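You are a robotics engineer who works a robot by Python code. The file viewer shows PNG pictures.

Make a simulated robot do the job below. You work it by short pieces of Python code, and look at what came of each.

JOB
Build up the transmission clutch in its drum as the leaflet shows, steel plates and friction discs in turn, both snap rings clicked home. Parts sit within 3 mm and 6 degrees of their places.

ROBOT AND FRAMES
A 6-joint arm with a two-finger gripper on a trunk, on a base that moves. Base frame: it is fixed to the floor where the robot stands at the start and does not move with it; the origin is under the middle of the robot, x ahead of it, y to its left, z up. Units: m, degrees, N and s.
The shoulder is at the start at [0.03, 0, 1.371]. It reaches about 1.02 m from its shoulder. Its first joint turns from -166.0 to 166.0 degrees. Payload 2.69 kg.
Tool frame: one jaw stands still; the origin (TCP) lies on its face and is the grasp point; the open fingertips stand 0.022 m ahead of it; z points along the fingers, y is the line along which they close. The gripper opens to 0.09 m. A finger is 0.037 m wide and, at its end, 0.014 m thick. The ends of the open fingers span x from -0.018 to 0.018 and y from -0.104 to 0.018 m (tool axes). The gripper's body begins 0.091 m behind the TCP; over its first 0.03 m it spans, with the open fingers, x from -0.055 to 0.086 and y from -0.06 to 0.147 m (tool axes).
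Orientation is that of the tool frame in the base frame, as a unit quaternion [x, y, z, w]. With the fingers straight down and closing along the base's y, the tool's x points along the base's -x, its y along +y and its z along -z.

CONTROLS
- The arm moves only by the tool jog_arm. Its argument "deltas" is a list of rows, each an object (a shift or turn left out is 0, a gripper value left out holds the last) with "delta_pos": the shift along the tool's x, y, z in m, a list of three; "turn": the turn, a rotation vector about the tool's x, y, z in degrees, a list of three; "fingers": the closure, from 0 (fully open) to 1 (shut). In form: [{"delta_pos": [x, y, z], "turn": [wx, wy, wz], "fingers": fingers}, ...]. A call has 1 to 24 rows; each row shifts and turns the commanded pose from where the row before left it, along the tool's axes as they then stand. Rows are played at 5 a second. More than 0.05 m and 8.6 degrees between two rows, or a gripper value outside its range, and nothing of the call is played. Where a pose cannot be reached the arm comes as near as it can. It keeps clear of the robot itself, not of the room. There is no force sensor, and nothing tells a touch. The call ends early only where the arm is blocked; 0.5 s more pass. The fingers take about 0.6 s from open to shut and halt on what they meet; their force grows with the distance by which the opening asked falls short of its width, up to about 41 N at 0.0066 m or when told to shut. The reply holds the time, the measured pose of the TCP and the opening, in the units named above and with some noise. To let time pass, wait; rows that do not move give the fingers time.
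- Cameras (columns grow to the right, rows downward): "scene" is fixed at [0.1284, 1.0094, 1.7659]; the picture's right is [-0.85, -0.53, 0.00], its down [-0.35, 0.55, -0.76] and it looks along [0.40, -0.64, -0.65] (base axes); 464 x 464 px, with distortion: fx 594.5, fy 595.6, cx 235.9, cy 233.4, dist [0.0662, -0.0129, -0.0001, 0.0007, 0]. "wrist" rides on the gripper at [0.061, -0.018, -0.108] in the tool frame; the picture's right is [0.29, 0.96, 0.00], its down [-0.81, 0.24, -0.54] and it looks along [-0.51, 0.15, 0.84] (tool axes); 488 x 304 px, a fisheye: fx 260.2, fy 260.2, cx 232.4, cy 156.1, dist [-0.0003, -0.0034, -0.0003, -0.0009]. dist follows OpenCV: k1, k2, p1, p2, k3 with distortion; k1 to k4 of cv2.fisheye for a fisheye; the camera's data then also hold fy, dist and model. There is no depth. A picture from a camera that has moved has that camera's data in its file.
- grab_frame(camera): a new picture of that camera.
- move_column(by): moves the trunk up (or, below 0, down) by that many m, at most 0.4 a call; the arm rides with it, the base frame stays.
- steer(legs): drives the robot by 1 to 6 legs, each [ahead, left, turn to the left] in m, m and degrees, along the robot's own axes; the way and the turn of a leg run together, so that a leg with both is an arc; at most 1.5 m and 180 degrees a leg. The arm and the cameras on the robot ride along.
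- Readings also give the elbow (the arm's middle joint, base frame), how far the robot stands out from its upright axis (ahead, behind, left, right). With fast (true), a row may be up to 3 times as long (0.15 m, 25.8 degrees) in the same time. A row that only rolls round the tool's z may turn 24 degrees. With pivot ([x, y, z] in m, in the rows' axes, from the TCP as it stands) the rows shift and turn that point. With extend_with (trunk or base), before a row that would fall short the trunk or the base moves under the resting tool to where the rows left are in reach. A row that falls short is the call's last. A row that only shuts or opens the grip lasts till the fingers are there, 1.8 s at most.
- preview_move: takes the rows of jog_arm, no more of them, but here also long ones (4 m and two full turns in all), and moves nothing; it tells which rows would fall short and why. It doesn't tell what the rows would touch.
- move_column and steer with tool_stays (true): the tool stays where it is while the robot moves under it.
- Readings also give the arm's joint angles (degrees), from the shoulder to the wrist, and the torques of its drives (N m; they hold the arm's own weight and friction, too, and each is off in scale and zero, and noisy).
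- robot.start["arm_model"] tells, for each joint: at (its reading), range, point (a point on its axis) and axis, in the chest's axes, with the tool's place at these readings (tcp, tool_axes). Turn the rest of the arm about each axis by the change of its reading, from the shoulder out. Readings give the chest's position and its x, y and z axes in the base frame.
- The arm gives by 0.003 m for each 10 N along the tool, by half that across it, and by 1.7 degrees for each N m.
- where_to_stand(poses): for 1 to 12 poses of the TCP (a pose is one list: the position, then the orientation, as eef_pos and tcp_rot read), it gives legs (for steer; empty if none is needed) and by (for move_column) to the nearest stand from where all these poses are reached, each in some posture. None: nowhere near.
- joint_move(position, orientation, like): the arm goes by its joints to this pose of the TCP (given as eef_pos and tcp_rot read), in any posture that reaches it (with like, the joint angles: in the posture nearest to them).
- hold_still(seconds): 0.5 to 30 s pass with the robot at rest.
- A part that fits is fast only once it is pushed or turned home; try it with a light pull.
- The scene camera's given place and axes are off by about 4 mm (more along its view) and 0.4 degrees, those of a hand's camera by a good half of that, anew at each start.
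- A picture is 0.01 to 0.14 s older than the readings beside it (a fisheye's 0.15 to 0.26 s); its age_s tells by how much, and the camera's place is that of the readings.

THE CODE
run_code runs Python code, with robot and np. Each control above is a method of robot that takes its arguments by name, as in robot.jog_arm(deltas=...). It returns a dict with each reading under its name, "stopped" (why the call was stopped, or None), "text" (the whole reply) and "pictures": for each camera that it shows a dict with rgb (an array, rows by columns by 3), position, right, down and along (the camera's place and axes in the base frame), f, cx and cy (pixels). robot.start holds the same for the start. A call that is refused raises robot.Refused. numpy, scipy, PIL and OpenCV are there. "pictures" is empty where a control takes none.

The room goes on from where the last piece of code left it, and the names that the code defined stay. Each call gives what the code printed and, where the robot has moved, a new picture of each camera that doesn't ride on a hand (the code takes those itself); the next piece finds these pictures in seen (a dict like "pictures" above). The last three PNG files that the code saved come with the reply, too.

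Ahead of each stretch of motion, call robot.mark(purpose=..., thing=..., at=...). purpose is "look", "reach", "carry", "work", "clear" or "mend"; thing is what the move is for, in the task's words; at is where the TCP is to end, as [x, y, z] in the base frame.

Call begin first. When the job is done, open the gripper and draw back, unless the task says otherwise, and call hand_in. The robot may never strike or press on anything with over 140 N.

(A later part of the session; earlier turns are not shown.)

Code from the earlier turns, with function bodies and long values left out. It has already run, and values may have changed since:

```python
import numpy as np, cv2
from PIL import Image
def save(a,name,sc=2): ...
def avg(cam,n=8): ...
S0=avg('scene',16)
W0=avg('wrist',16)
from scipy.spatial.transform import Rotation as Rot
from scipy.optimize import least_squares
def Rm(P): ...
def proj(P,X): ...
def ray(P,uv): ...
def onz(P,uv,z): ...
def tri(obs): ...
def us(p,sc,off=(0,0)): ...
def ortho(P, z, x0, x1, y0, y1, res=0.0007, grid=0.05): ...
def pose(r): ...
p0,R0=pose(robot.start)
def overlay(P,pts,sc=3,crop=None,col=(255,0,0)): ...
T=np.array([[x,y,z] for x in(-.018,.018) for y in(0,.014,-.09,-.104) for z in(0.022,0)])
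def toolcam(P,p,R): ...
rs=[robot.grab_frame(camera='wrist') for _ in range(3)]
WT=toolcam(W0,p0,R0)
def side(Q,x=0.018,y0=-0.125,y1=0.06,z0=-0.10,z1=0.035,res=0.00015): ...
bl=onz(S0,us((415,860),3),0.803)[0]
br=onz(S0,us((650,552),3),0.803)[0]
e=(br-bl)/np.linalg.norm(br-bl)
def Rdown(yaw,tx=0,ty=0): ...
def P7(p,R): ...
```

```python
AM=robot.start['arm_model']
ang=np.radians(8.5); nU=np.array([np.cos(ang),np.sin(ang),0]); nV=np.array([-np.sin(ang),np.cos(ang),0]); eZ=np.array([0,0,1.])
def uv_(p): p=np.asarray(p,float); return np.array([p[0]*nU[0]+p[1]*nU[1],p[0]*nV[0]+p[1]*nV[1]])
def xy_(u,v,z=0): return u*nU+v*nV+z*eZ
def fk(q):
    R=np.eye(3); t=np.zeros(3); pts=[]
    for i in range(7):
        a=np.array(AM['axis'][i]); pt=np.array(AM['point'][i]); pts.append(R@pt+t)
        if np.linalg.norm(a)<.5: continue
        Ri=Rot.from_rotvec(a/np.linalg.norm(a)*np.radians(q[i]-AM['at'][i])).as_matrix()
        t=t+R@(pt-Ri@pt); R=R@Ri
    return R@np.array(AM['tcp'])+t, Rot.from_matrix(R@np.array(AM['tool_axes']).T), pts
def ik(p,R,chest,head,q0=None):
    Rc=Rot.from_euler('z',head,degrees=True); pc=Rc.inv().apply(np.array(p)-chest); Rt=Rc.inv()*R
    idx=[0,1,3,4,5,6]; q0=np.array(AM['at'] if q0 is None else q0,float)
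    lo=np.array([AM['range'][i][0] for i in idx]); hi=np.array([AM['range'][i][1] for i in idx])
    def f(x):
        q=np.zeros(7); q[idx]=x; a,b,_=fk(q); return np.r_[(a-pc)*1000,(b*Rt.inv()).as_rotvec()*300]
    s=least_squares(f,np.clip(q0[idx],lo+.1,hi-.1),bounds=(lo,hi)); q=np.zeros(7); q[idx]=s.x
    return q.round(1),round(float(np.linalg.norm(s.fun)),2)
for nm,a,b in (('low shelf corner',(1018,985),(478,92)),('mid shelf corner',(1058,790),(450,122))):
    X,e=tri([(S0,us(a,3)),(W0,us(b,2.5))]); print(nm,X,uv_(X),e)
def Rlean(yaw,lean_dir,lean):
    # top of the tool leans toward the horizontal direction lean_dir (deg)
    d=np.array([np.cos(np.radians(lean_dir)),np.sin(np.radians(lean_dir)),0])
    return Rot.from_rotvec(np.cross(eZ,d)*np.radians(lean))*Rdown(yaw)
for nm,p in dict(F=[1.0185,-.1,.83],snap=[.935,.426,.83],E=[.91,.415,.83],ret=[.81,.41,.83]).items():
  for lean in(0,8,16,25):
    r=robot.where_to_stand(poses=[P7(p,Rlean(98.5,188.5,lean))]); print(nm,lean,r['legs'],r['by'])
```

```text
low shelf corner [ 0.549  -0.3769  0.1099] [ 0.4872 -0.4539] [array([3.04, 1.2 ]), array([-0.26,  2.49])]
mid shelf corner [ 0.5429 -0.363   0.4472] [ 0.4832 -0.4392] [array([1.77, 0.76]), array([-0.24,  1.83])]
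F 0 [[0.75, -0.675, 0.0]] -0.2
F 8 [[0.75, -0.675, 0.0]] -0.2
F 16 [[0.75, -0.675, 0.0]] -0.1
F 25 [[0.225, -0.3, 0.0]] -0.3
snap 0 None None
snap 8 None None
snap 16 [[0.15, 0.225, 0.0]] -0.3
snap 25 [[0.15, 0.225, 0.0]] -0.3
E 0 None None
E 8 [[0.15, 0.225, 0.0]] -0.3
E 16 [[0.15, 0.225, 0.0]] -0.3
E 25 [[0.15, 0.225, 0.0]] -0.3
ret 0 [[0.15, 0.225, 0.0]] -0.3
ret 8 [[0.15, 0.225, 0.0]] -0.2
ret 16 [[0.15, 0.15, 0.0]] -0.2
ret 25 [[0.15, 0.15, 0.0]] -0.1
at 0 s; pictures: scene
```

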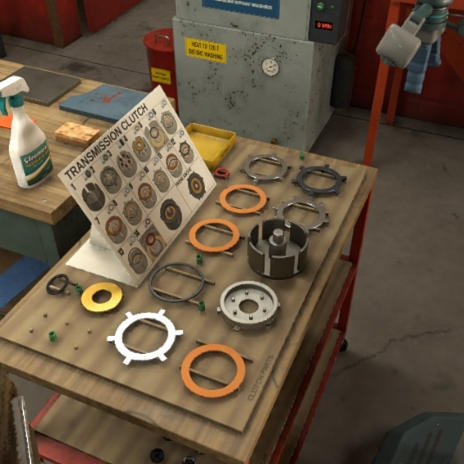

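```python
fs=[robot.grab_frame(camera='wrist')['pictures']['wrist'] for _ in range(6)]
for f in fs: print(f['position'],f['right'],f['along'],f['rgb'][100:110,150:160].mean())
print(np.std([f['rgb'].astype(float) for f in fs],0).mean())
LOG=[]; ST=dict(p=p0.copy(),R=R0,g=0.0,r=robot.start)
def upd(r,show=True):
    ST['r']=r; ST['p'],ST['R']=pose(r); LOG.append({k:v for k,v in r.items() if k not in('pictures','text')})
    if show:
        print('t',r['clock'],'p',ST['p'],'ypr',(ST['R']*Rdown(0).inv()).as_euler('xyz',degrees=True).round(2),'open',r['opening'],'stop',r['stopped']); print('   q',r['joint angles'],'tau',r['joint torques'])
    return r
def plan(wps,p=None,R=None,g=None,v=0.22,w=38,blend=0.04,acc=0.5,n=None):
    """wps: list of (pos,rot or None,fingers or None); smooth path through/near them, as absolute poses per row"""
    p=ST['p'] if p is None else p; R=ST['R'] if R is None else R; g=ST['g'] if g is None else g
    Ps=[np.array(p,float)]; Rs=[R]; Gs=[g]
    for a in wps:
        Ps.append(np.array(a[0],float)); Rs.append(a[1] if len(a)>1 and a[1] is not None else Rs[-1]); Gs.append(a[2] if len(a)>2 and a[2] is not None else Gs[-1])
    seg=[max(np.linalg.norm(Ps[i+1]-Ps[i]),np.degrees((Rs[i+1]*Rs[i].inv()).magnitude())/w*v,1e-4) for i in range(len(Ps)-1)]
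    s=np.r_[0,np.cumsum(seg)]; Lt=s[-1]
    def at(x):
        x=min(max(x,0),Lt); i=min(np.searchsorted(s,x,side='right')-1,len(seg)-1); f=(x-s[i])/seg[i]
        return Ps[i]+(Ps[i+1]-Ps[i])*f, Rot.from_rotvec((Rs[i+1]*Rs[i].inv()).as_rotvec()*f)*Rs[i], Gs[i]+(Gs[i+1]-Gs[i])*f
    ta=v/acc; Tt=Lt/v+ta if Lt>v*ta else 2*np.sqrt(Lt/acc); ta=min(ta,Tt/2); vm=Lt/(Tt-ta)
    N=n or max(1,int(np.ceil(Tt/0.2))); out=[]
    for k in range(1,N+1):
        t=Tt*k/N
        x=vm*t*t/2/ta if t<ta else (Lt-vm*(Tt-t)**2/2/ta if t>Tt-ta else vm*(t-ta/2))
        b=min(blend,x,Lt-x); q,Rq,gq=at(x)
        if b>1e-6: q=np.mean([at(x+d)[0] for d in np.linspace(-b,b,9)],0)
        out.append((q,Rq,gq))
    return out
def rows_of(path,p=None,R=None):
    p=ST['p'] if p is None else p; R=ST['R'] if R is None else R; rows=[]
    for q,Rq,g in path:
        rows.append(dict(delta_pos=[float(x) for x in R.inv().apply(q-p)],turn=[float(x) for x in np.degrees((R.inv()*Rq).as_rotvec())],fingers=float(np.clip(g,0,1)))); p,R=q,Rq
    return rows
def play(path,show=True,**kw):
    rows=rows_of(path)
    for i in range(0,len(rows),24):
        r=robot.jog_arm(deltas=rows[i:i+24],**kw)
        if r['stopped']: break
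    ST['g']=rows[-1]['fingers']; upd(r,show)
    if show: print('   rows',len(rows),'err mm',((ST['p']-path[-1][0])*1000).round(1),'deg',np.degrees((ST['R']*path[-1][1].inv()).as_rotvec()).round(2))
    return r
def go(wps,**kw): return play(plan(wps,**kw))
def mark(purpose,thing,at): robot.mark(purpose=purpose,thing=thing,at=[float(x) for x in at])
ch=xy_(0.18,-0.22,1.13)
for nm,p,R in (('piston',[.567,.29,.83],Rdown(0)),('pist hi',[.567,.29,.93],Rdown(0)),('drum',[.59,.12,.93],Rdown(0)),('F',[1.0185,-.1,.83],Rlean(98.5,188.5,8)),('F0',[1.0185,-.1,.83],Rlean(98.5,188.5,0)),('B',[.65,.315,.83],Rdown(90))):
    print(nm,ik(p,R,ch,8.5))
```

```text
[ 0.3733 -0.2391  1.2766] [-0.2883  0.9575  0.0008] [ 0.5114  0.1547 -0.8453] 127.54
[ 0.3733 -0.2391  1.2766] [-0.2883  0.9575  0.0008] [ 0.5114  0.1547 -0.8453] 139.51666666666668
[ 0.3733 -0.2391  1.2766] [-0.2883  0.9575  0.0008] [ 0.5114  0.1547 -0.8453] 135.49333333333334
[ 0.3733 -0.2391  1.2766] [-0.2883  0.9575  0.0008] [ 0.5114  0.1547 -0.8453] 124.52333333333333
[ 0.3733 -0.2391  1.2766] [-0.2883  0.9575  0.0008] [ 0.5114  0.1547 -0.8453] 124.78333333333333
[ 0.3733 -0.2391  1.2766] [-0.2883  0.9575  0.0008] [ 0.5114  0.1547 -0.8453] 132.77333333333334
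3.7634400378875714
piston (array([-46.7,  50.6,   0. ,  95.7,   0.3,  33.7,  55. ]), 0.0)
pist hi (array([-46.7,  40.6,   0. ,  96.2,   0.2,  43.3,  55. ]), 0.0)
drum (array([-32.3,  29.7,   0. , 118.3,   0.3,  32.1,  40.6]), 0.0)
F (array([  2.4,  74.9,   0. ,  42.1,   0.5,  55.2, -92.6]), 0.0)
F0 (array([  2.3,  89.2,   0. ,  11.6,   0.1,  78.9, -92.3]), 4.05)
B (array([-41.9,  57.8,   0. ,  79.1,   0.2,  43.2, -39.7]), 0.0)
at 0 s; pictures: none, as the robot has not moved
```

```python
mark('reach','piston',[0.567,0.29,0.85])
upd(robot.steer(legs=[[0.192,-0.200,8.5]])); print(ST['r']['text'])
PICS=[]
def shot(tag,n=6):
    P=avg('wrist',n); P['tag']=tag; P['p']=ST['p'].copy(); P['R']=ST['R']; P['open']=ST['r']['opening']; P['base']=ST['r']['robot x, y, heading']; PICS.append(P); return P
W1=shot('stand1'); save(W1['rgb'],'w.png',3)
```

```text
t 2.0 p [ 0.6656 -0.3438  1.1698] ypr [0.   0.   7.91] open 0.09 stop None
   q [28.8, 28.3, 0.0, 120.4, 0.1, 31.2, -28.8] tau [1.22, -19.31, -0.4, -7.72, 0.18, 0.03, -0.02]
clock: 2.0
eef_pos: [0.6656, -0.3438, 1.1698]
tcp_rot: [-0.069, 0.998, 0.0, 0.0]
opening: 0.09
joint angles: [28.8, 28.3, 0.0, 120.4, 0.1, 31.2, -28.8]
joint torques: [1.22, -19.31, -0.4, -7.72, 0.18, 0.03, -0.02]
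elbow: [0.4481, -0.264, 1.7113]
trunk travel left (down, up): [-0.439, 0.101]
robot x, y, heading: [0.2083, -0.1887, 7.8]
stands out: [0.501, 0.27, 0.27, 0.327]
chest position: [0.211, -0.1849, 1.37]
chest axes: [[0.9907, 0.1362, -0.0017], [-0.1362, 0.9907, 0.0004], [0.0017, -0.0002, 1.0]]
at 2 s; pictures: scene, w.png
```

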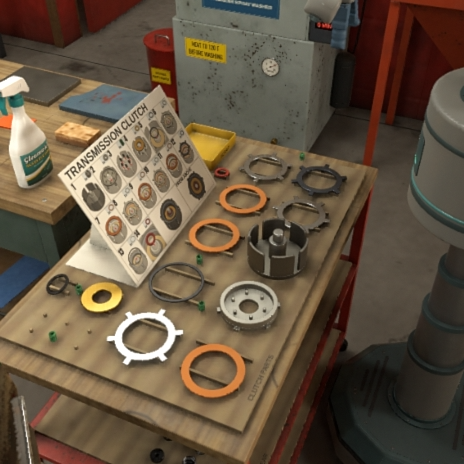

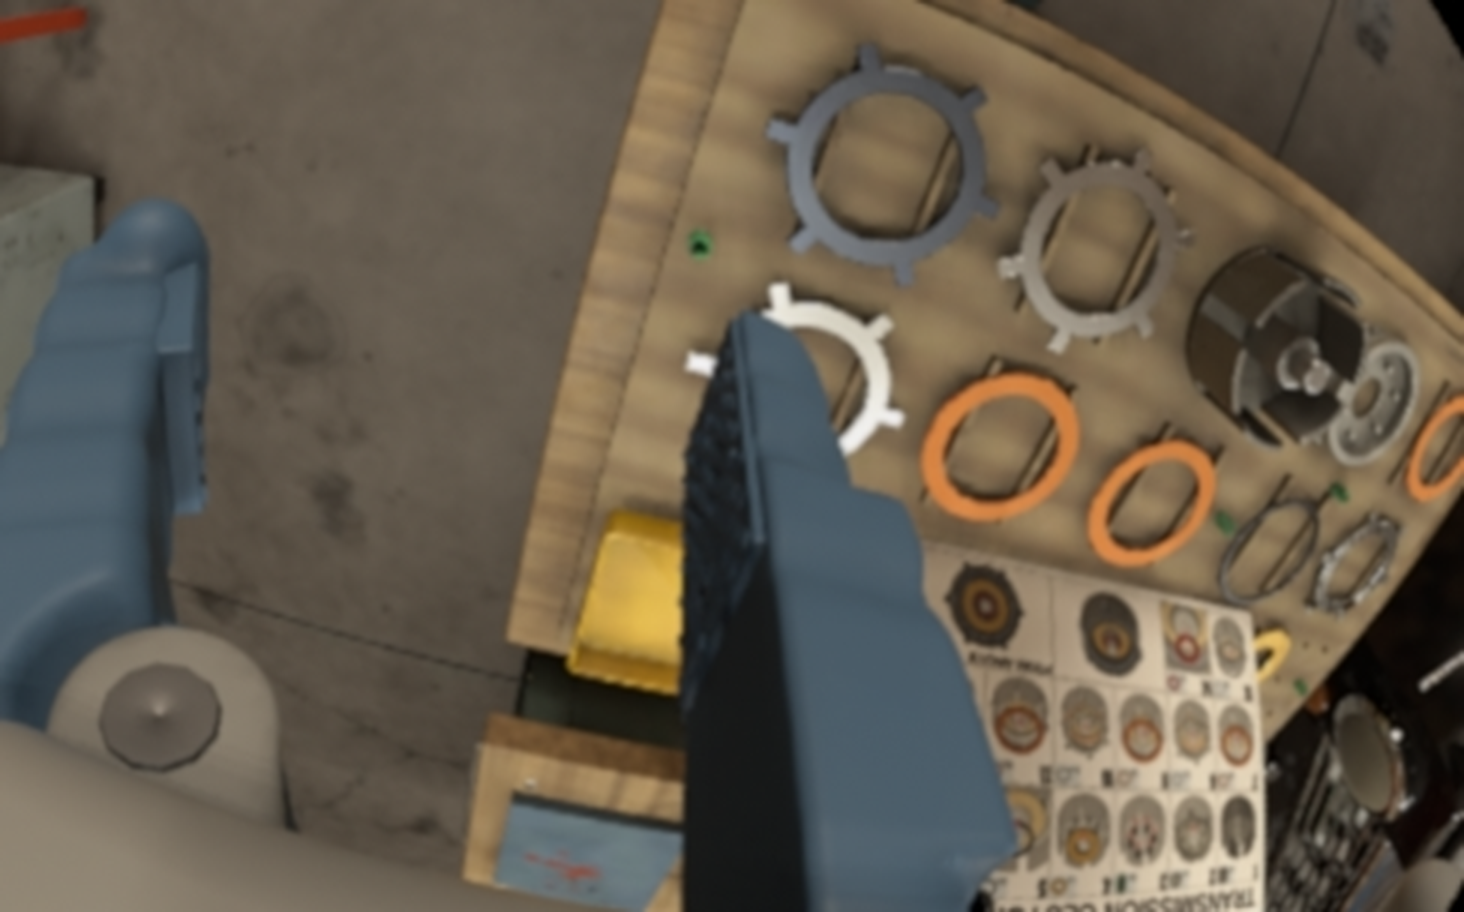

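```python
mark('reach','piston',[0.567,0.29,0.85])
go([([0.585,0.15,1.175],Rdown(0))],v=0.24)
W2=shot('overdrum_hi'); save(W2['rgb'],'w.png',3)
upd(robot.move_column(by=-0.23))
W3=shot('overdrum_lo',10); save((255*(W3['rgb']/255.)**0.75).astype(np.uint8),'w2.png',3)
```

```text
t 5.8 p [0.5865 0.1513 1.1754] ypr [0.   0.   0.11] open 0.09 stop None
   q [-35.8, 29.6, 0.0, 116.4, -0.1, 33.8, 43.6] tau [1.67, -20.67, -0.32, -6.78, 0.11, -0.17, -0.07]
   rows 13 err mm [1.5 1.3 0.4] deg [0.   0.   0.11]
t 9.3 p [0.5874 0.1496 0.946 ] ypr [0.   0.   0.11] open 0.09 stop None
   q [-35.8, 29.5, 0.0, 116.5, -0.1, 33.9, 43.6] tau [0.04, -20.23, -0.49, -7.2, 0.05, 0.0, 0.11]
at 9 s; pictures: scene, w.png, w2.png
```

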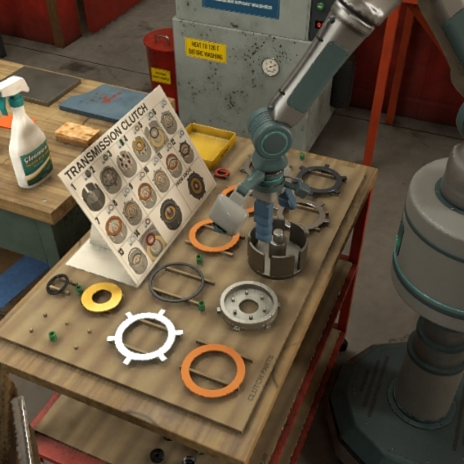

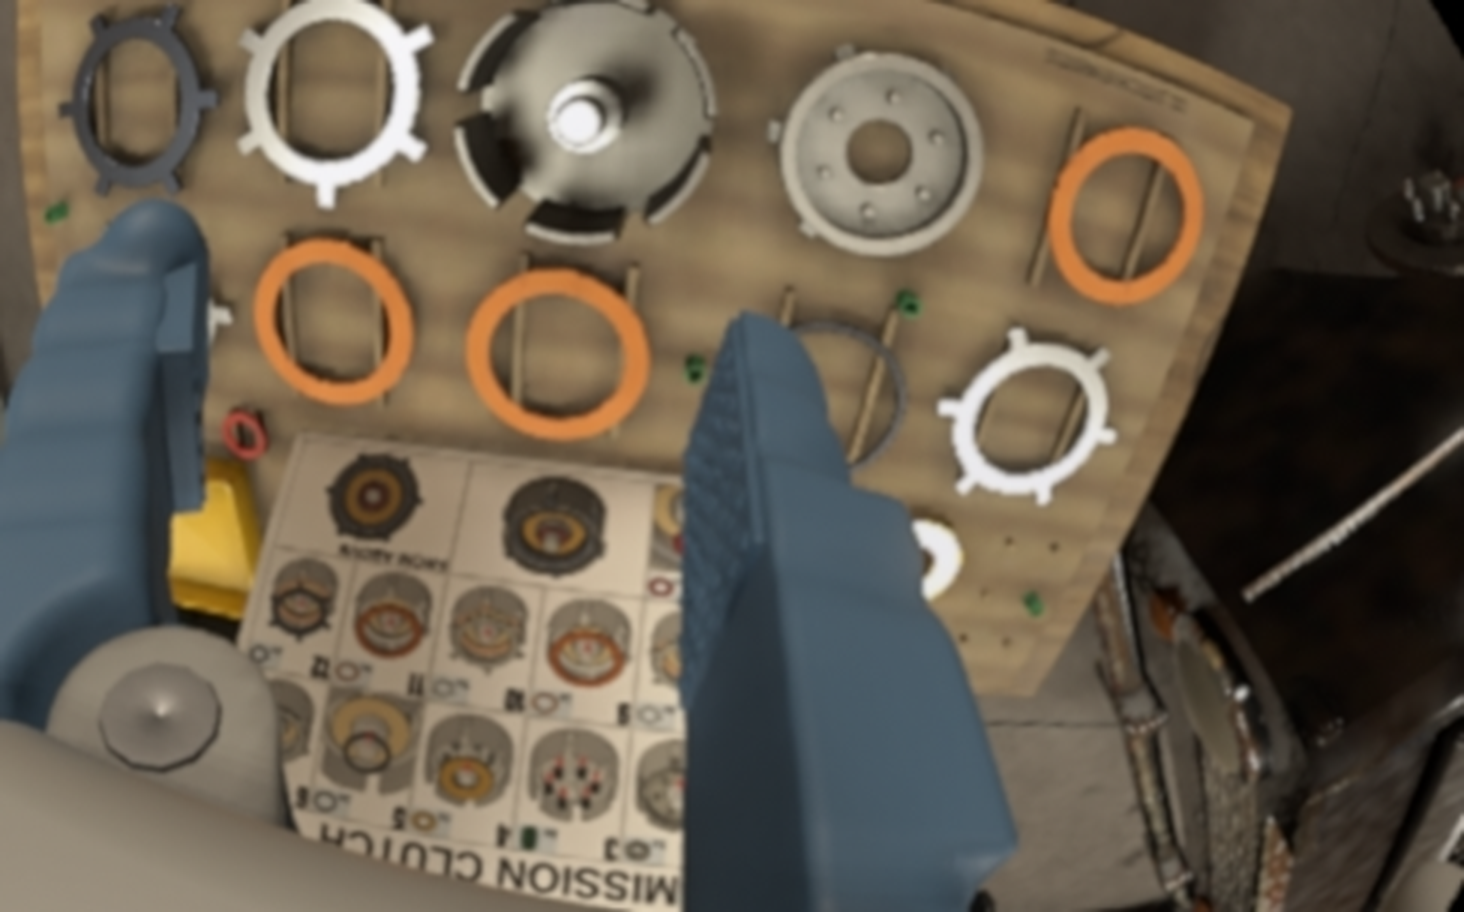

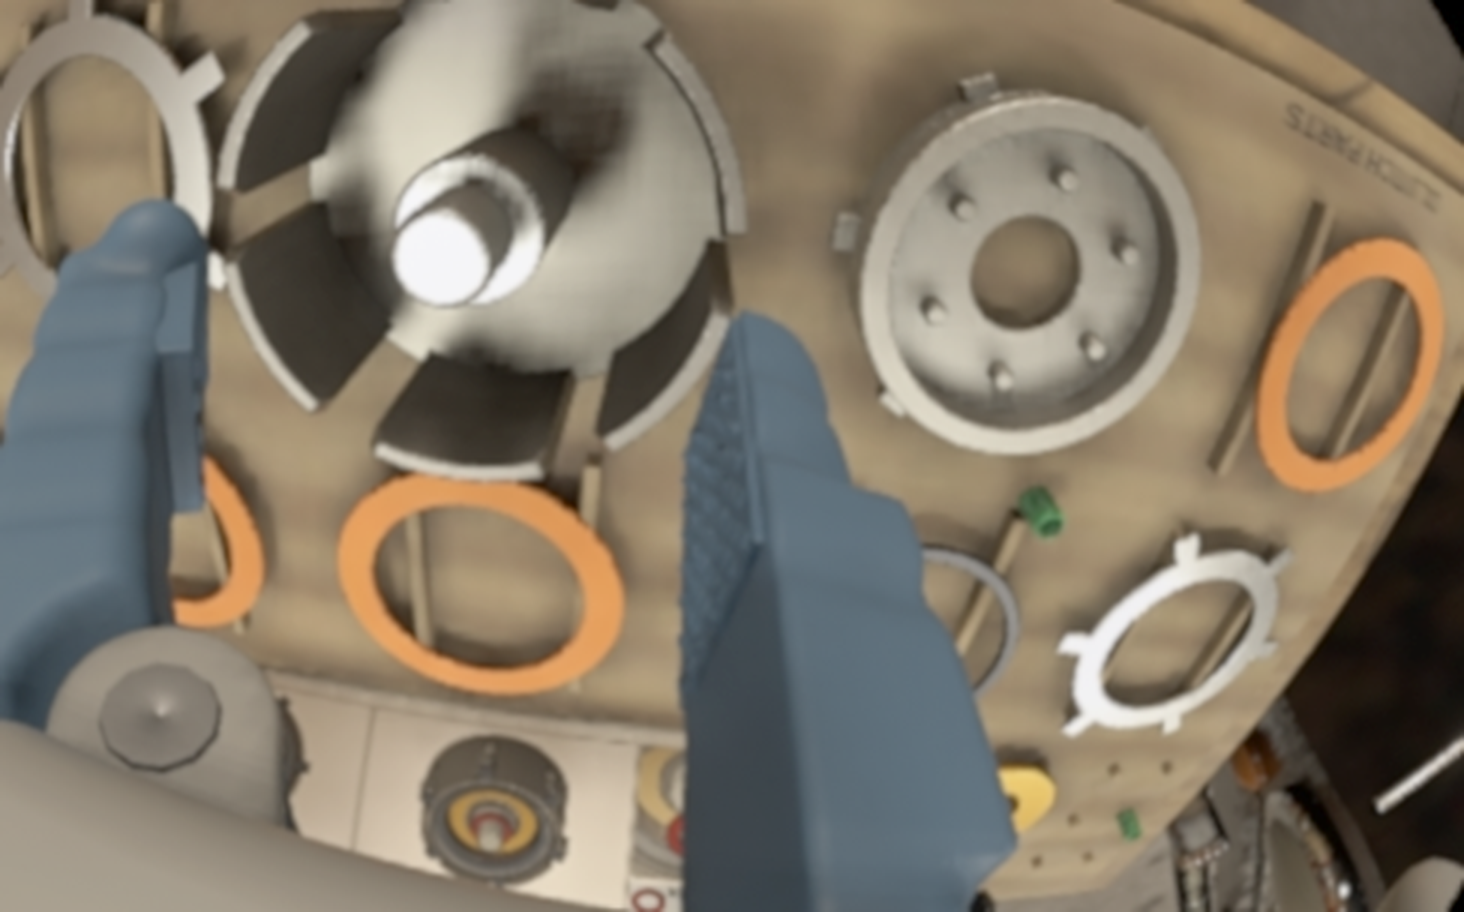

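```python
def crop(P,x0,y0,x1,y1,sc,gam=0.7):
    a=(255*(P['rgb'][y0:y1,x0:x1]/255.)**gam).astype(np.uint8)
    return np.array(Image.fromarray(a).resize((int((x1-x0)*sc),int((y1-y0)*sc)),Image.BICUBIC))
W3=avg('wrist',24)|{k:W3[k] for k in('tag','p','R','open','base')}; PICS[-1]=W3
Image.fromarray(crop(W3,60,0,260,170,7)).save('a.png')
Image.fromarray(crop(W3,265,15,415,190,7)).save('b.png')
Image.fromarray(np.hstack([crop(W3,130,235,200,304,10)[::-1,::-1],crop(W2,95,140,215,209,10)[::-1,::-1]])).save('c.png')
```

```text
at 9 s; pictures: a.png, b.png, c.png
```

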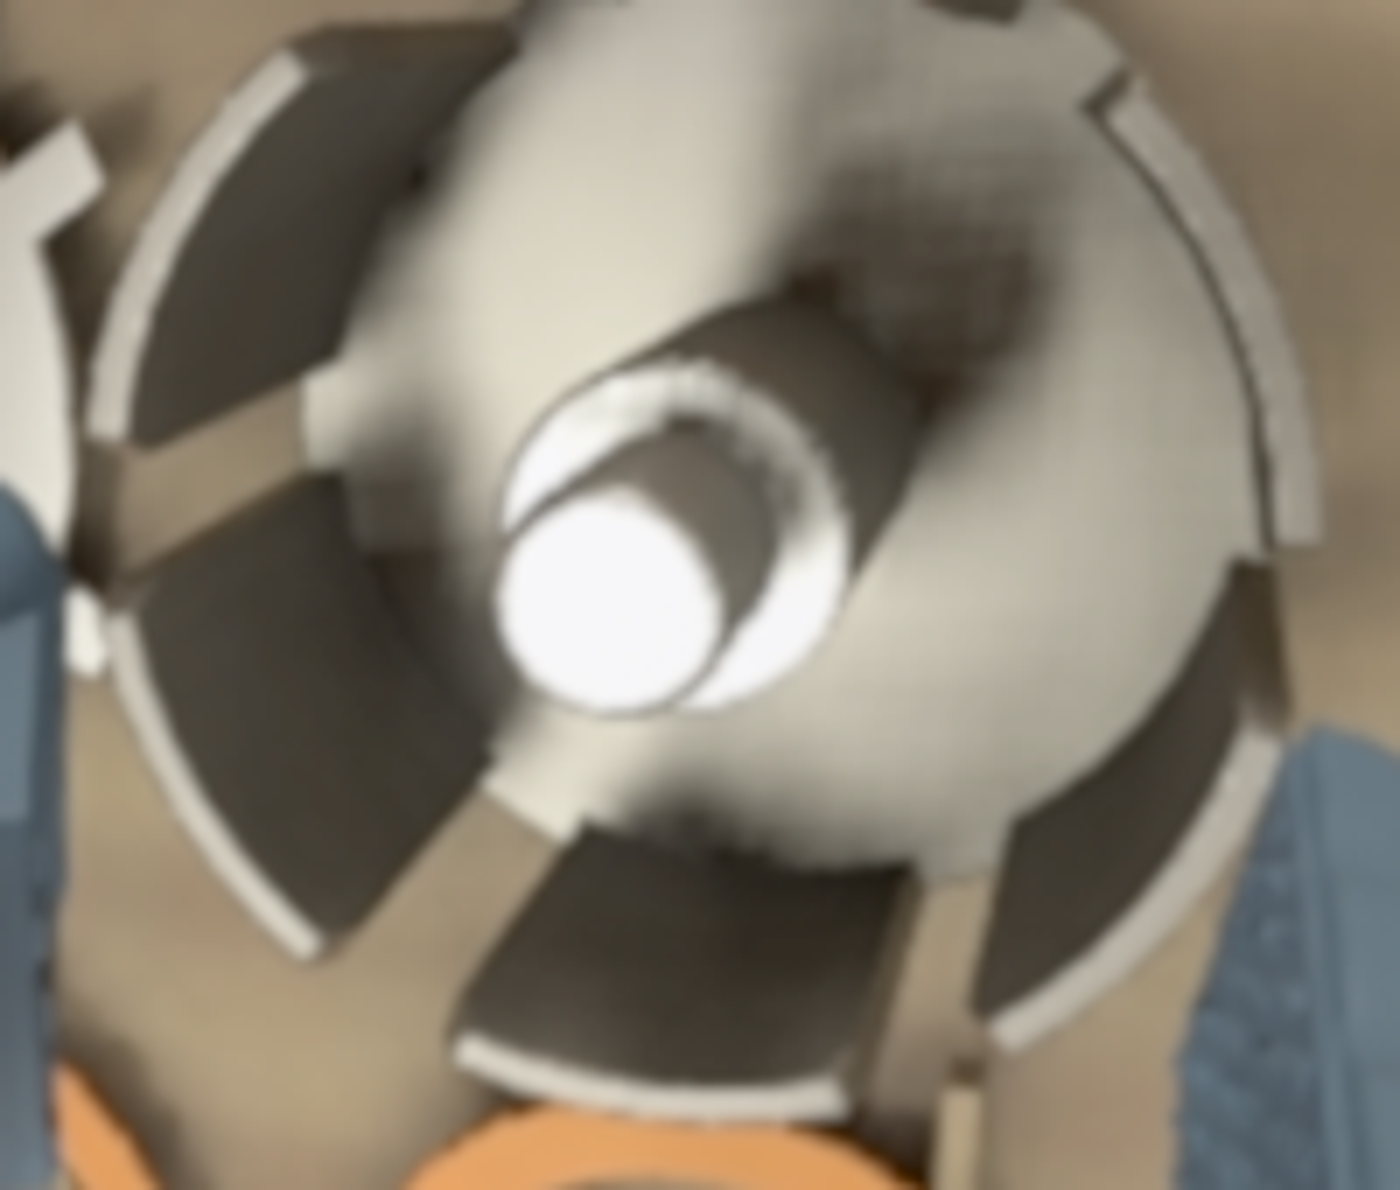

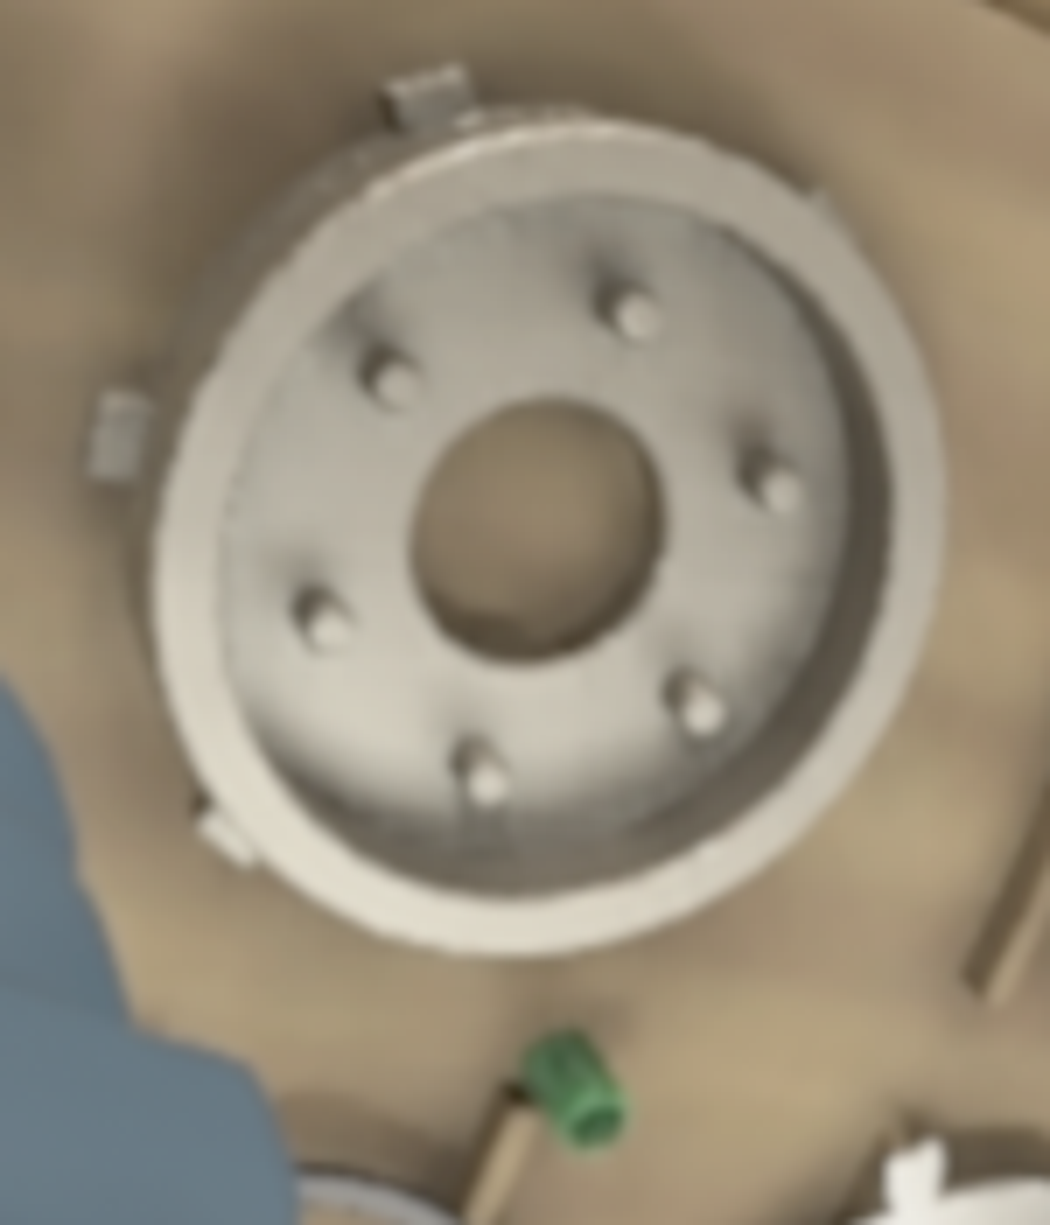

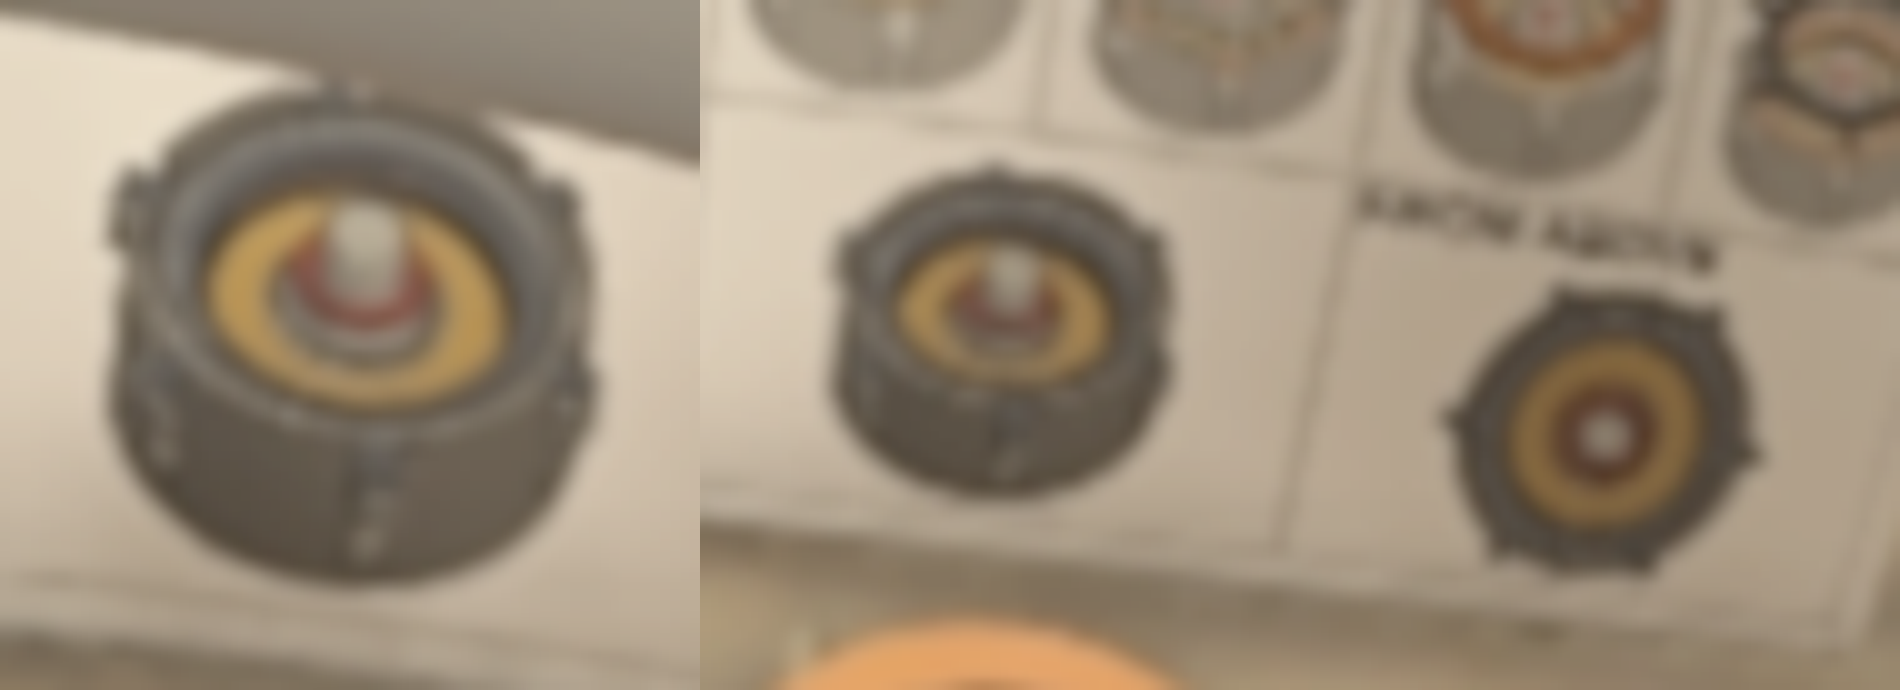

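```python
from scipy.ndimage import map_coordinates, gaussian_filter, gaussian_filter1d
W0.update(tag='start',p=p0,R=R0,open=0.09); PICS.insert(0,W0)
NOM=toolcam(W0,p0,R0); NOM_t=NOM['position'].copy(); NOM_R=Rot.from_matrix(Rm(NOM))
for P in PICS:
    Q=toolcam(P,P['p'],P['R']); print(P['tag'],Q['position'],np.degrees((Rot.from_matrix(Rm(Q))*NOM_R.inv()).as_rotvec()).round(2))
def gmask(P):
    a=cv2.GaussianBlur(P['rgb'],(3,3),0).astype(int)
    m=np.zeros(a.shape[:2],np.uint8)
    cv2.fillPoly(m,[np.int32(np.array([(745,312),(790,328),(822,375),(852,485),(900,498),(922,560),(925,615),(965,675),(1018,850),(975,912),(682,912),(682,460),(725,335)])/3)],1)
    cv2.fillPoly(m,[np.int32(np.array([(0,620),(170,625),(250,650),(280,720),(295,830),(640,912),(0,912)])/3)],1)
    if P['open']>0.085: cv2.fillPoly(m,[np.int32(np.array([(0,440),(60,260),(130,200),(190,205),(210,260),(208,510),(175,520),(178,630),(0,630)])/3)],1)
    else:
        b=((a[...,2]-a[...,0])>14)&((a[...,2]-a[...,1])<30); b[:,235:]=0
        b=cv2.morphologyEx(b.astype(np.uint8),cv2.MORPH_OPEN,np.ones((5,5),np.uint8))
        n,lab,st,_=cv2.connectedComponentsWithStats(b)
        if n>1:
            k=1+np.argmax(st[1:,4]); m|=cv2.morphologyEx((lab==k).astype(np.uint8),cv2.MORPH_CLOSE,np.ones((15,15),np.uint8))
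    return cv2.dilate(m,np.ones((7,7),np.uint8))
def chan(P,kind):
    key='ch_'+kind
    if key not in P:
        a=P['rgb'].astype(float)
        P[key]={'lum':a.mean(2),'or':a[...,0]-0.5*a[...,1]-0.5*a[...,2],'grey':-(a[...,0]-a[...,2]),'gr':a[...,1]-a[...,0],'ye':0.5*(a[...,0]+a[...,1])-a[...,2],'blue':a[...,2],'red':a[...,0]-a[...,1]}[kind]
    return P[key]
def withpose(P,pos,Rc):
    Q=dict(P); M=Rc.as_matrix(); Q['position']=pos; Q['right'],Q['down'],Q['along']=M[:,0],M[:,1],M[:,2]; return Q
def circ(c,r,th): return np.c_[c[0]+r*np.cos(th),c[1]+r*np.sin(th),np.full(len(th),c[2])]
def edges(P,Pc,X,Xo,kind,pol,w=3,thr=3.0):
    """X: model points, Xo: points a little outward; pol=+1: channel higher outward, -1 lower outward, 0 either"""
    u=proj(Pc,X); uo=proj(Pc,Xo); tg=np.gradient(u,axis=0); n=np.c_[tg[:,1],-tg[:,0]]; n/=np.linalg.norm(n,axis=1)[:,None]+1e-12
    n*=np.sign(((uo-u)*n).sum(1))[:,None]
    ts=np.arange(-w-1,w+1.01,0.25); pts=u[:,None,:]+ts[None,:,None]*n[:,None,:]
    I=map_coordinates(chan(P,kind),[pts[...,1],pts[...,0]],order=3,mode='nearest')
    G=gaussian_filter1d(I,2,axis=1,order=1)*4; G=np.abs(G) if pol==0 else G*pol
    k=4+np.argmax(G[:,4:-4],1); ii=np.arange(len(u)); g0,gm,gp=G[ii,k],G[ii,k-1],G[ii,k+1]
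    t=ts[k]+0.25*np.clip(0.5*(gm-gp)/(gm-2*g0+gp-1e-9),-1,1)
    h,wd=P['rgb'].shape[:2]; ok=(g0>thr)&(g0>=gm)&(g0>=gp)&(u[:,0]>3)&(u[:,0]<wd-4)&(u[:,1]>3)&(u[:,1]<h-4)
    if P['model']=='fisheye':
        if 'mask' not in P: P['mask']=gmask(P)
        ok&=P['mask'][np.clip(u[:,1].astype(int),0,h-1),np.clip(u[:,0].astype(int),0,wd-1)]==0
    return u+t[:,None]*n,n,ok
# first guesses from hand-picked points
def fitcircle(X):
    A=np.c_[2*X[:,0],2*X[:,1],np.ones(len(X))]; s=np.linalg.lstsq(A,(X[:,:2]**2).sum(1),rcond=None)[0]; return s[:2],np.sqrt(s[2]+s[0]**2+s[1]**2)
print('hubtop',tri([(S0,us((1033,408),4,(20,130))),(W3,us((608,605),7,(60,0))),(W2,us((578,121),3))]))
print('wall corner',tri([(S0,us((543,207),8,(195,195))),(W3,us((122,615),7,(60,0))),(W2,us((461,133),3))]))
print('pist hole',tri([(S0,us((430,890),8,(195,195))),(W3,us((538,530),7,(265,15))),(W2,us((879,152),3))]))
print('pist rim',tri([(S0,us((432,857),8,(195,195))),(W3,us((555,545),7,(265,15))),(W2,us((882,155),3))]))
rim=[(288,60),(150,260),(108,430),(122,615),(200,810),(312,950),(460,1050),(650,1102),(845,1098),(1000,1035),(1160,900),(1265,735),(1295,540),(1240,290),(1120,100)]
for z in(0.865,0.87,0.875): print(z,fitcircle(onz(W3,[us(a,7,(60,0)) for a in rim],z)))
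```

```text
start [ 0.0604 -0.0173 -0.1084] [0. 0. 0.]
stand1 [ 0.0594 -0.0192 -0.1087] [0.03 0.09 0.15]
overdrum_hi [ 0.0597 -0.0205 -0.1087] [0.09 0.12 0.14]
overdrum_lo [ 0.0617 -0.0177 -0.1084] [0.1  0.14 0.12]
hubtop (array([0.5907, 0.0878, 0.8863]), [array([1.21, 0.41]), array([-1.71,  0.47]), array([0.81, 1.7 ])])
wall corner (array([0.6331, 0.0217, 0.8498]), [array([13.79,  1.87]), array([ 8.45, 15.27]), array([-0.13, 10.09])])
pist hole (array([0.5655, 0.258 , 0.812 ]), [array([1.11, 0.18]), array([-1.56,  0.46]), array([0.98, 0.97])])
pist rim (array([0.5655, 0.2566, 0.8231]), [array([1.27, 0.36]), array([-1.12,  1.43]), array([0.62, 0.73])])
0.865 (array([0.5922, 0.0873]), np.float64(0.0706880652776621))
0.87 (array([0.5905, 0.0885]), np.float64(0.06882196006969928))
0.875 (array([0.5887, 0.0896]), np.float64(0.0669558548617346))
at 9 s; pictures: none, as the robot has not moved
```

```python
qs=[toolcam(P,P['p'],P['R']) for P in PICS]
NOM_t=np.array([0.0607,-0.0183,-0.1084]); NOM_R=Rot.from_matrix([Rm(q) for q in qs]).mean()
def tcp_from_cam(P):
    R=Rot.from_matrix(Rm(P))*NOM_R.inv(); return P['position']-R.apply(NOM_t),R
for P in PICS:
    a,b=tcp_from_cam(P); P['pe']=(a+P['p'])/2; P['Re']=Rot.concatenate([b,P['R']]).mean()
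S0['tag']='scene'
par=dict(zf=.8125,rfo=.0625,rfi=.046,f1x=.539,f1y=.436,f2x=.760,f2y=.101,f3x=.777,f3y=-.060,
 px=.5655,py=.257,pz=.824,pro=.0625,pri=.0535,pzf=.812,prh=.0215,
 dx=.5905,dy=.0885,dz=.870,dro=.0705,dri=.0665,dzf=.808,hz=.866,hr=.020,tz=.886,tr=.0115,
 kx=.638,ky=-.237,kz=.816,kro=.0625,kri=.046)
# circle: (x,y,z,r,channel,polarity,arc filter, pictures)
CIRC=[]
for i in '123':
    CIRC+=[('f%sx'%i,'f%sy'%i,'zf','rfo','or',-1,None),('f%sx'%i,'f%sy'%i,'zf','rfi','or',1,None)]
CIRC+=[('px','py','pz','pro','blue',-1,None),('px','py','pz','pri','lum',1,'far'),('px','py','pzf','prh','blue',1,'near'),
 ('dx','dy','dz','dri','lum',1,'far'),('dx','dy','dz','dro','blue',-1,None),('dx','dy','hz','hr','lum',-1,'w'),('dx','dy','tz','tr','lum',-1,'w')]
CAL=dict(he=np.zeros(6),sc=np.zeros(6))
def campose(P,he=None,sc=None,d=None):
    he=CAL['he'] if he is None else he; sc=CAL['sc'] if sc is None else sc; d=P.get('d',np.zeros(6)) if d is None else d
    if P['model']!='fisheye': return withpose(P,P['position']+sc[:3],Rot.from_rotvec(sc[3:])*Rot.from_matrix(Rm(P)))
    R=Rot.from_rotvec(d[3:])*P['Re']; return withpose(P,P['pe']+d[:3]+R.apply(NOM_t+he[:3]),R*Rot.from_rotvec(he[3:])*NOM_R)
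def collect(pics,CIRC,par,w,N=72):
    obs=[]; th=np.linspace(0,2*np.pi,N,endpoint=False)
    for j,P in enumerate(pics):
        Pc=campose(P)
        for C in CIRC:
            c=np.array([par[C[0]],par[C[1]],par[C[2]]]); r=par[C[3]]
            if C[6]=='w' and P['model']!='fisheye': continue
            if len(C)>7 and P['tag'] not in C[7]: continue
            if (c-Pc['position'])@Pc['along']<0.03: continue
            X=circ(c,r,th); u,n,ok=edges(P,Pc,X,circ(c,r+.002,th),C[4],C[5],w)
            dd=((X-Pc['position'])[:,:2]*np.c_[np.cos(th),np.sin(th)]).sum(1)
            if C[6]=='far': ok&=dd>0.015
            if C[6]=='near': ok&=dd<0.03
            if ok.sum()>8: obs.append((j,C,th[ok],u[ok],n[ok]))
    return obs
def BA(pics,CIRC,par,ws=(3,2,1.5),free=None,cal=True,sp=0.0008,sr=0.0015):
    used=[k for k in par if any(k in C[:4] for C in CIRC)]; keys=[k for k in used if free is None or k in free]
    for w in ws:
        obs=collect(pics,CIRC,par,w)
        x0=np.r_[[par[k] for k in keys],CAL['he'],CAL['sc'],np.concatenate([P.get('d',np.zeros(6)) for P in pics])]; nk=len(keys)
        def res(x,split=False):
            pp=dict(par); pp.update(zip(keys,x[:nk])); he=x[nk:nk+6]; sc=x[nk+6:nk+12]; D=x[nk+12:].reshape(-1,6)
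            cams=[campose(P,he,sc,D[j]) for j,P in enumerate(pics)]; out=[]
            for j,C,th,u,n in obs:
                e=((proj(cams[j],circ([pp[C[0]],pp[C[1]],pp[C[2]]],pp[C[3]],th))-u)*n).sum(1)
                out.append(e if split else 0.5*np.sign(e)*np.sqrt(np.log1p((e/0.4)**2)))
            if split: return out
            pri=[he[:3]/.0022,he[3:]/.004,sc[:3]/.005,sc[3:]/.007] if cal else [(he-CAL['he'])*1e5,(sc-CAL['sc'])*1e5]
            return np.concatenate(out+pri+[(D[:,:3]/sp).ravel(),(D[:,3:]/sr).ravel(),(x[:nk]-x0[:nk])/0.02])
        s=least_squares(res,x0,x_scale=0.001,max_nfev=25); x=s.x
        par.update(zip(keys,x[:nk])); CAL['he']=x[nk:nk+6]; CAL['sc']=x[nk+6:nk+12]
        for j,P in enumerate(pics): P['d']=x[nk+12+6*j:nk+18+6*j]
    sd=np.sqrt(np.diag(np.linalg.inv(s.jac.T@s.jac)))
    print(' '.join('%s=%.4f(%.1f)'%(k,par[k],sd[i]*1000) for i,k in enumerate(keys)))
    print('he',CAL['he'][:3]*1000,np.degrees(CAL['he'][3:]),'sd',sd[nk:nk+3]*1000,'sc',CAL['sc'][:3]*1000,np.degrees(CAL['sc'][3:]))
    E=res(x,True)
    for j,P in enumerate(pics):
        e=[E[i] for i,o in enumerate(obs) if o[0]==j]
        if e: e=np.concatenate(e); print(P['tag'],len(e),'med',np.median(abs(e)).round(2),(P['d'][:3]*1000).round(1),np.degrees(P['d'][3:]).round(2))
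def draw(P,curves,box=None,sc=4,gam=0.7,Pc=None):
    h,w=P['rgb'].shape[:2]; box=box or (0,0,w,h); im=crop(P,*box,sc,gam); Pc=Pc or campose(P)
    for i,X in enumerate(curves):
        col=[(255,0,0),(0,255,255),(255,0,255),(0,255,0),(60,60,255)][i%5]
        for u in proj(Pc,X):
            q=(u-np.array(box[:2])+.5)*sc-.5
            if np.all(np.abs(q)<1e4): cv2.circle(im,(int(round(q[0])),int(round(q[1]))),1,col,-1)
    return im
TH=np.linspace(0,2*np.pi,90,endpoint=False)
def curves(CIRC,par): return [circ([par[C[0]],par[C[1]],par[C[2]]],par[C[3]],TH) for C in CIRC]
BA([S0]+PICS,CIRC[:6],par,ws=(4,2.5)); BA([S0]+PICS,CIRC,par,ws=(4,2.5,1.5))
Image.fromarray(draw(W3,curves(CIRC,par),(50,0,488,240),3.5)).save('a.png')
Image.fromarray(draw(S0,curves(CIRC,par),(170,170,340,410),5)).save('b.png')
```

```text
zf=0.8198(2.3) rfo=0.0618(0.1) rfi=0.0452(0.1) f1x=0.5370(2.2) f1y=0.4356(2.1) f2x=0.7523(2.1) f2y=0.1041(2.0) f3x=0.7681(2.1) f3y=-0.0563(2.1)
he [ 1.1853  0.2842 -0.4346] [-0.1543 -0.0475  0.0466] sd [2.0101 1.9995 2.0889] sc [ 3.5586 -3.61   -2.2713] [ 0.0189 -0.0404 -0.4263]
scene 432 med 0.08 [-0.  0.  0.] [ 0. -0. -0.]
start 213 med 0.27 [0.1 0.3 0.3] [ 0.03 -0.03  0.02]
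stand1 372 med 0.13 [ 0.5 -0.5 -0.3] [-0.03 -0.   -0.07]
overdrum_hi 432 med 0.1 [0.  0.7 0.1] [ 0.04 -0.01  0.03]
overdrum_lo 325 med 0.15 [-0.6 -0.5 -0. ] [-0.02  0.03  0.01]
zf=0.8199(2.2) rfo=0.0618(0.1) rfi=0.0452(0.1) f1x=0.5366(2.1) f1y=0.4356(2.1) f2x=0.7515(2.1) f2y=0.1041(2.0) f3x=0.7674(2.1) f3y=-0.0562(2.0) px=0.5626(2.0) py=0.2582(2.0) pz=0.8323(2.2) pro=0.0612(0.2) pri=0.0518(0.2) pzf=0.8181(2.2) prh=0.0209(0.2) dx=0.5866(2.0) dy=0.0900(2.0) dz=0.8768(2.1) dro=0.0688(0.2) dri=0.0638(0.2) hz=0.8686(2.2) hr=0.0194(0.1) tz=0.8917(2.1) tr=0.0109(0.1)
he [ 1.3477  0.3227 -0.5836] [-0.1582  0.0037  0.0577] sd [1.9703 1.9724 2.0019] sc [ 4.5866 -3.1429 -2.9744] [-0.0279  0.0154 -0.4483]
scene 662 med 0.09 [ 0. -0.  0.] [-0.  0. -0.]
start 579 med 0.27 [0.3 0.2 0.3] [ 0.03 -0.03  0.05]
stand1 721 med 0.21 [ 0.3 -0.4 -0.1] [-0.03  0.03 -0.07]
overdrum_hi 808 med 0.13 [0.2 0.7 0. ] [0.03 0.   0.02]
overdrum_lo 681 med 0.18 [-0.9 -0.4 -0.1] [-0.02 -0.   -0.01]
at 9 s; pictures: a.png, b.png
```

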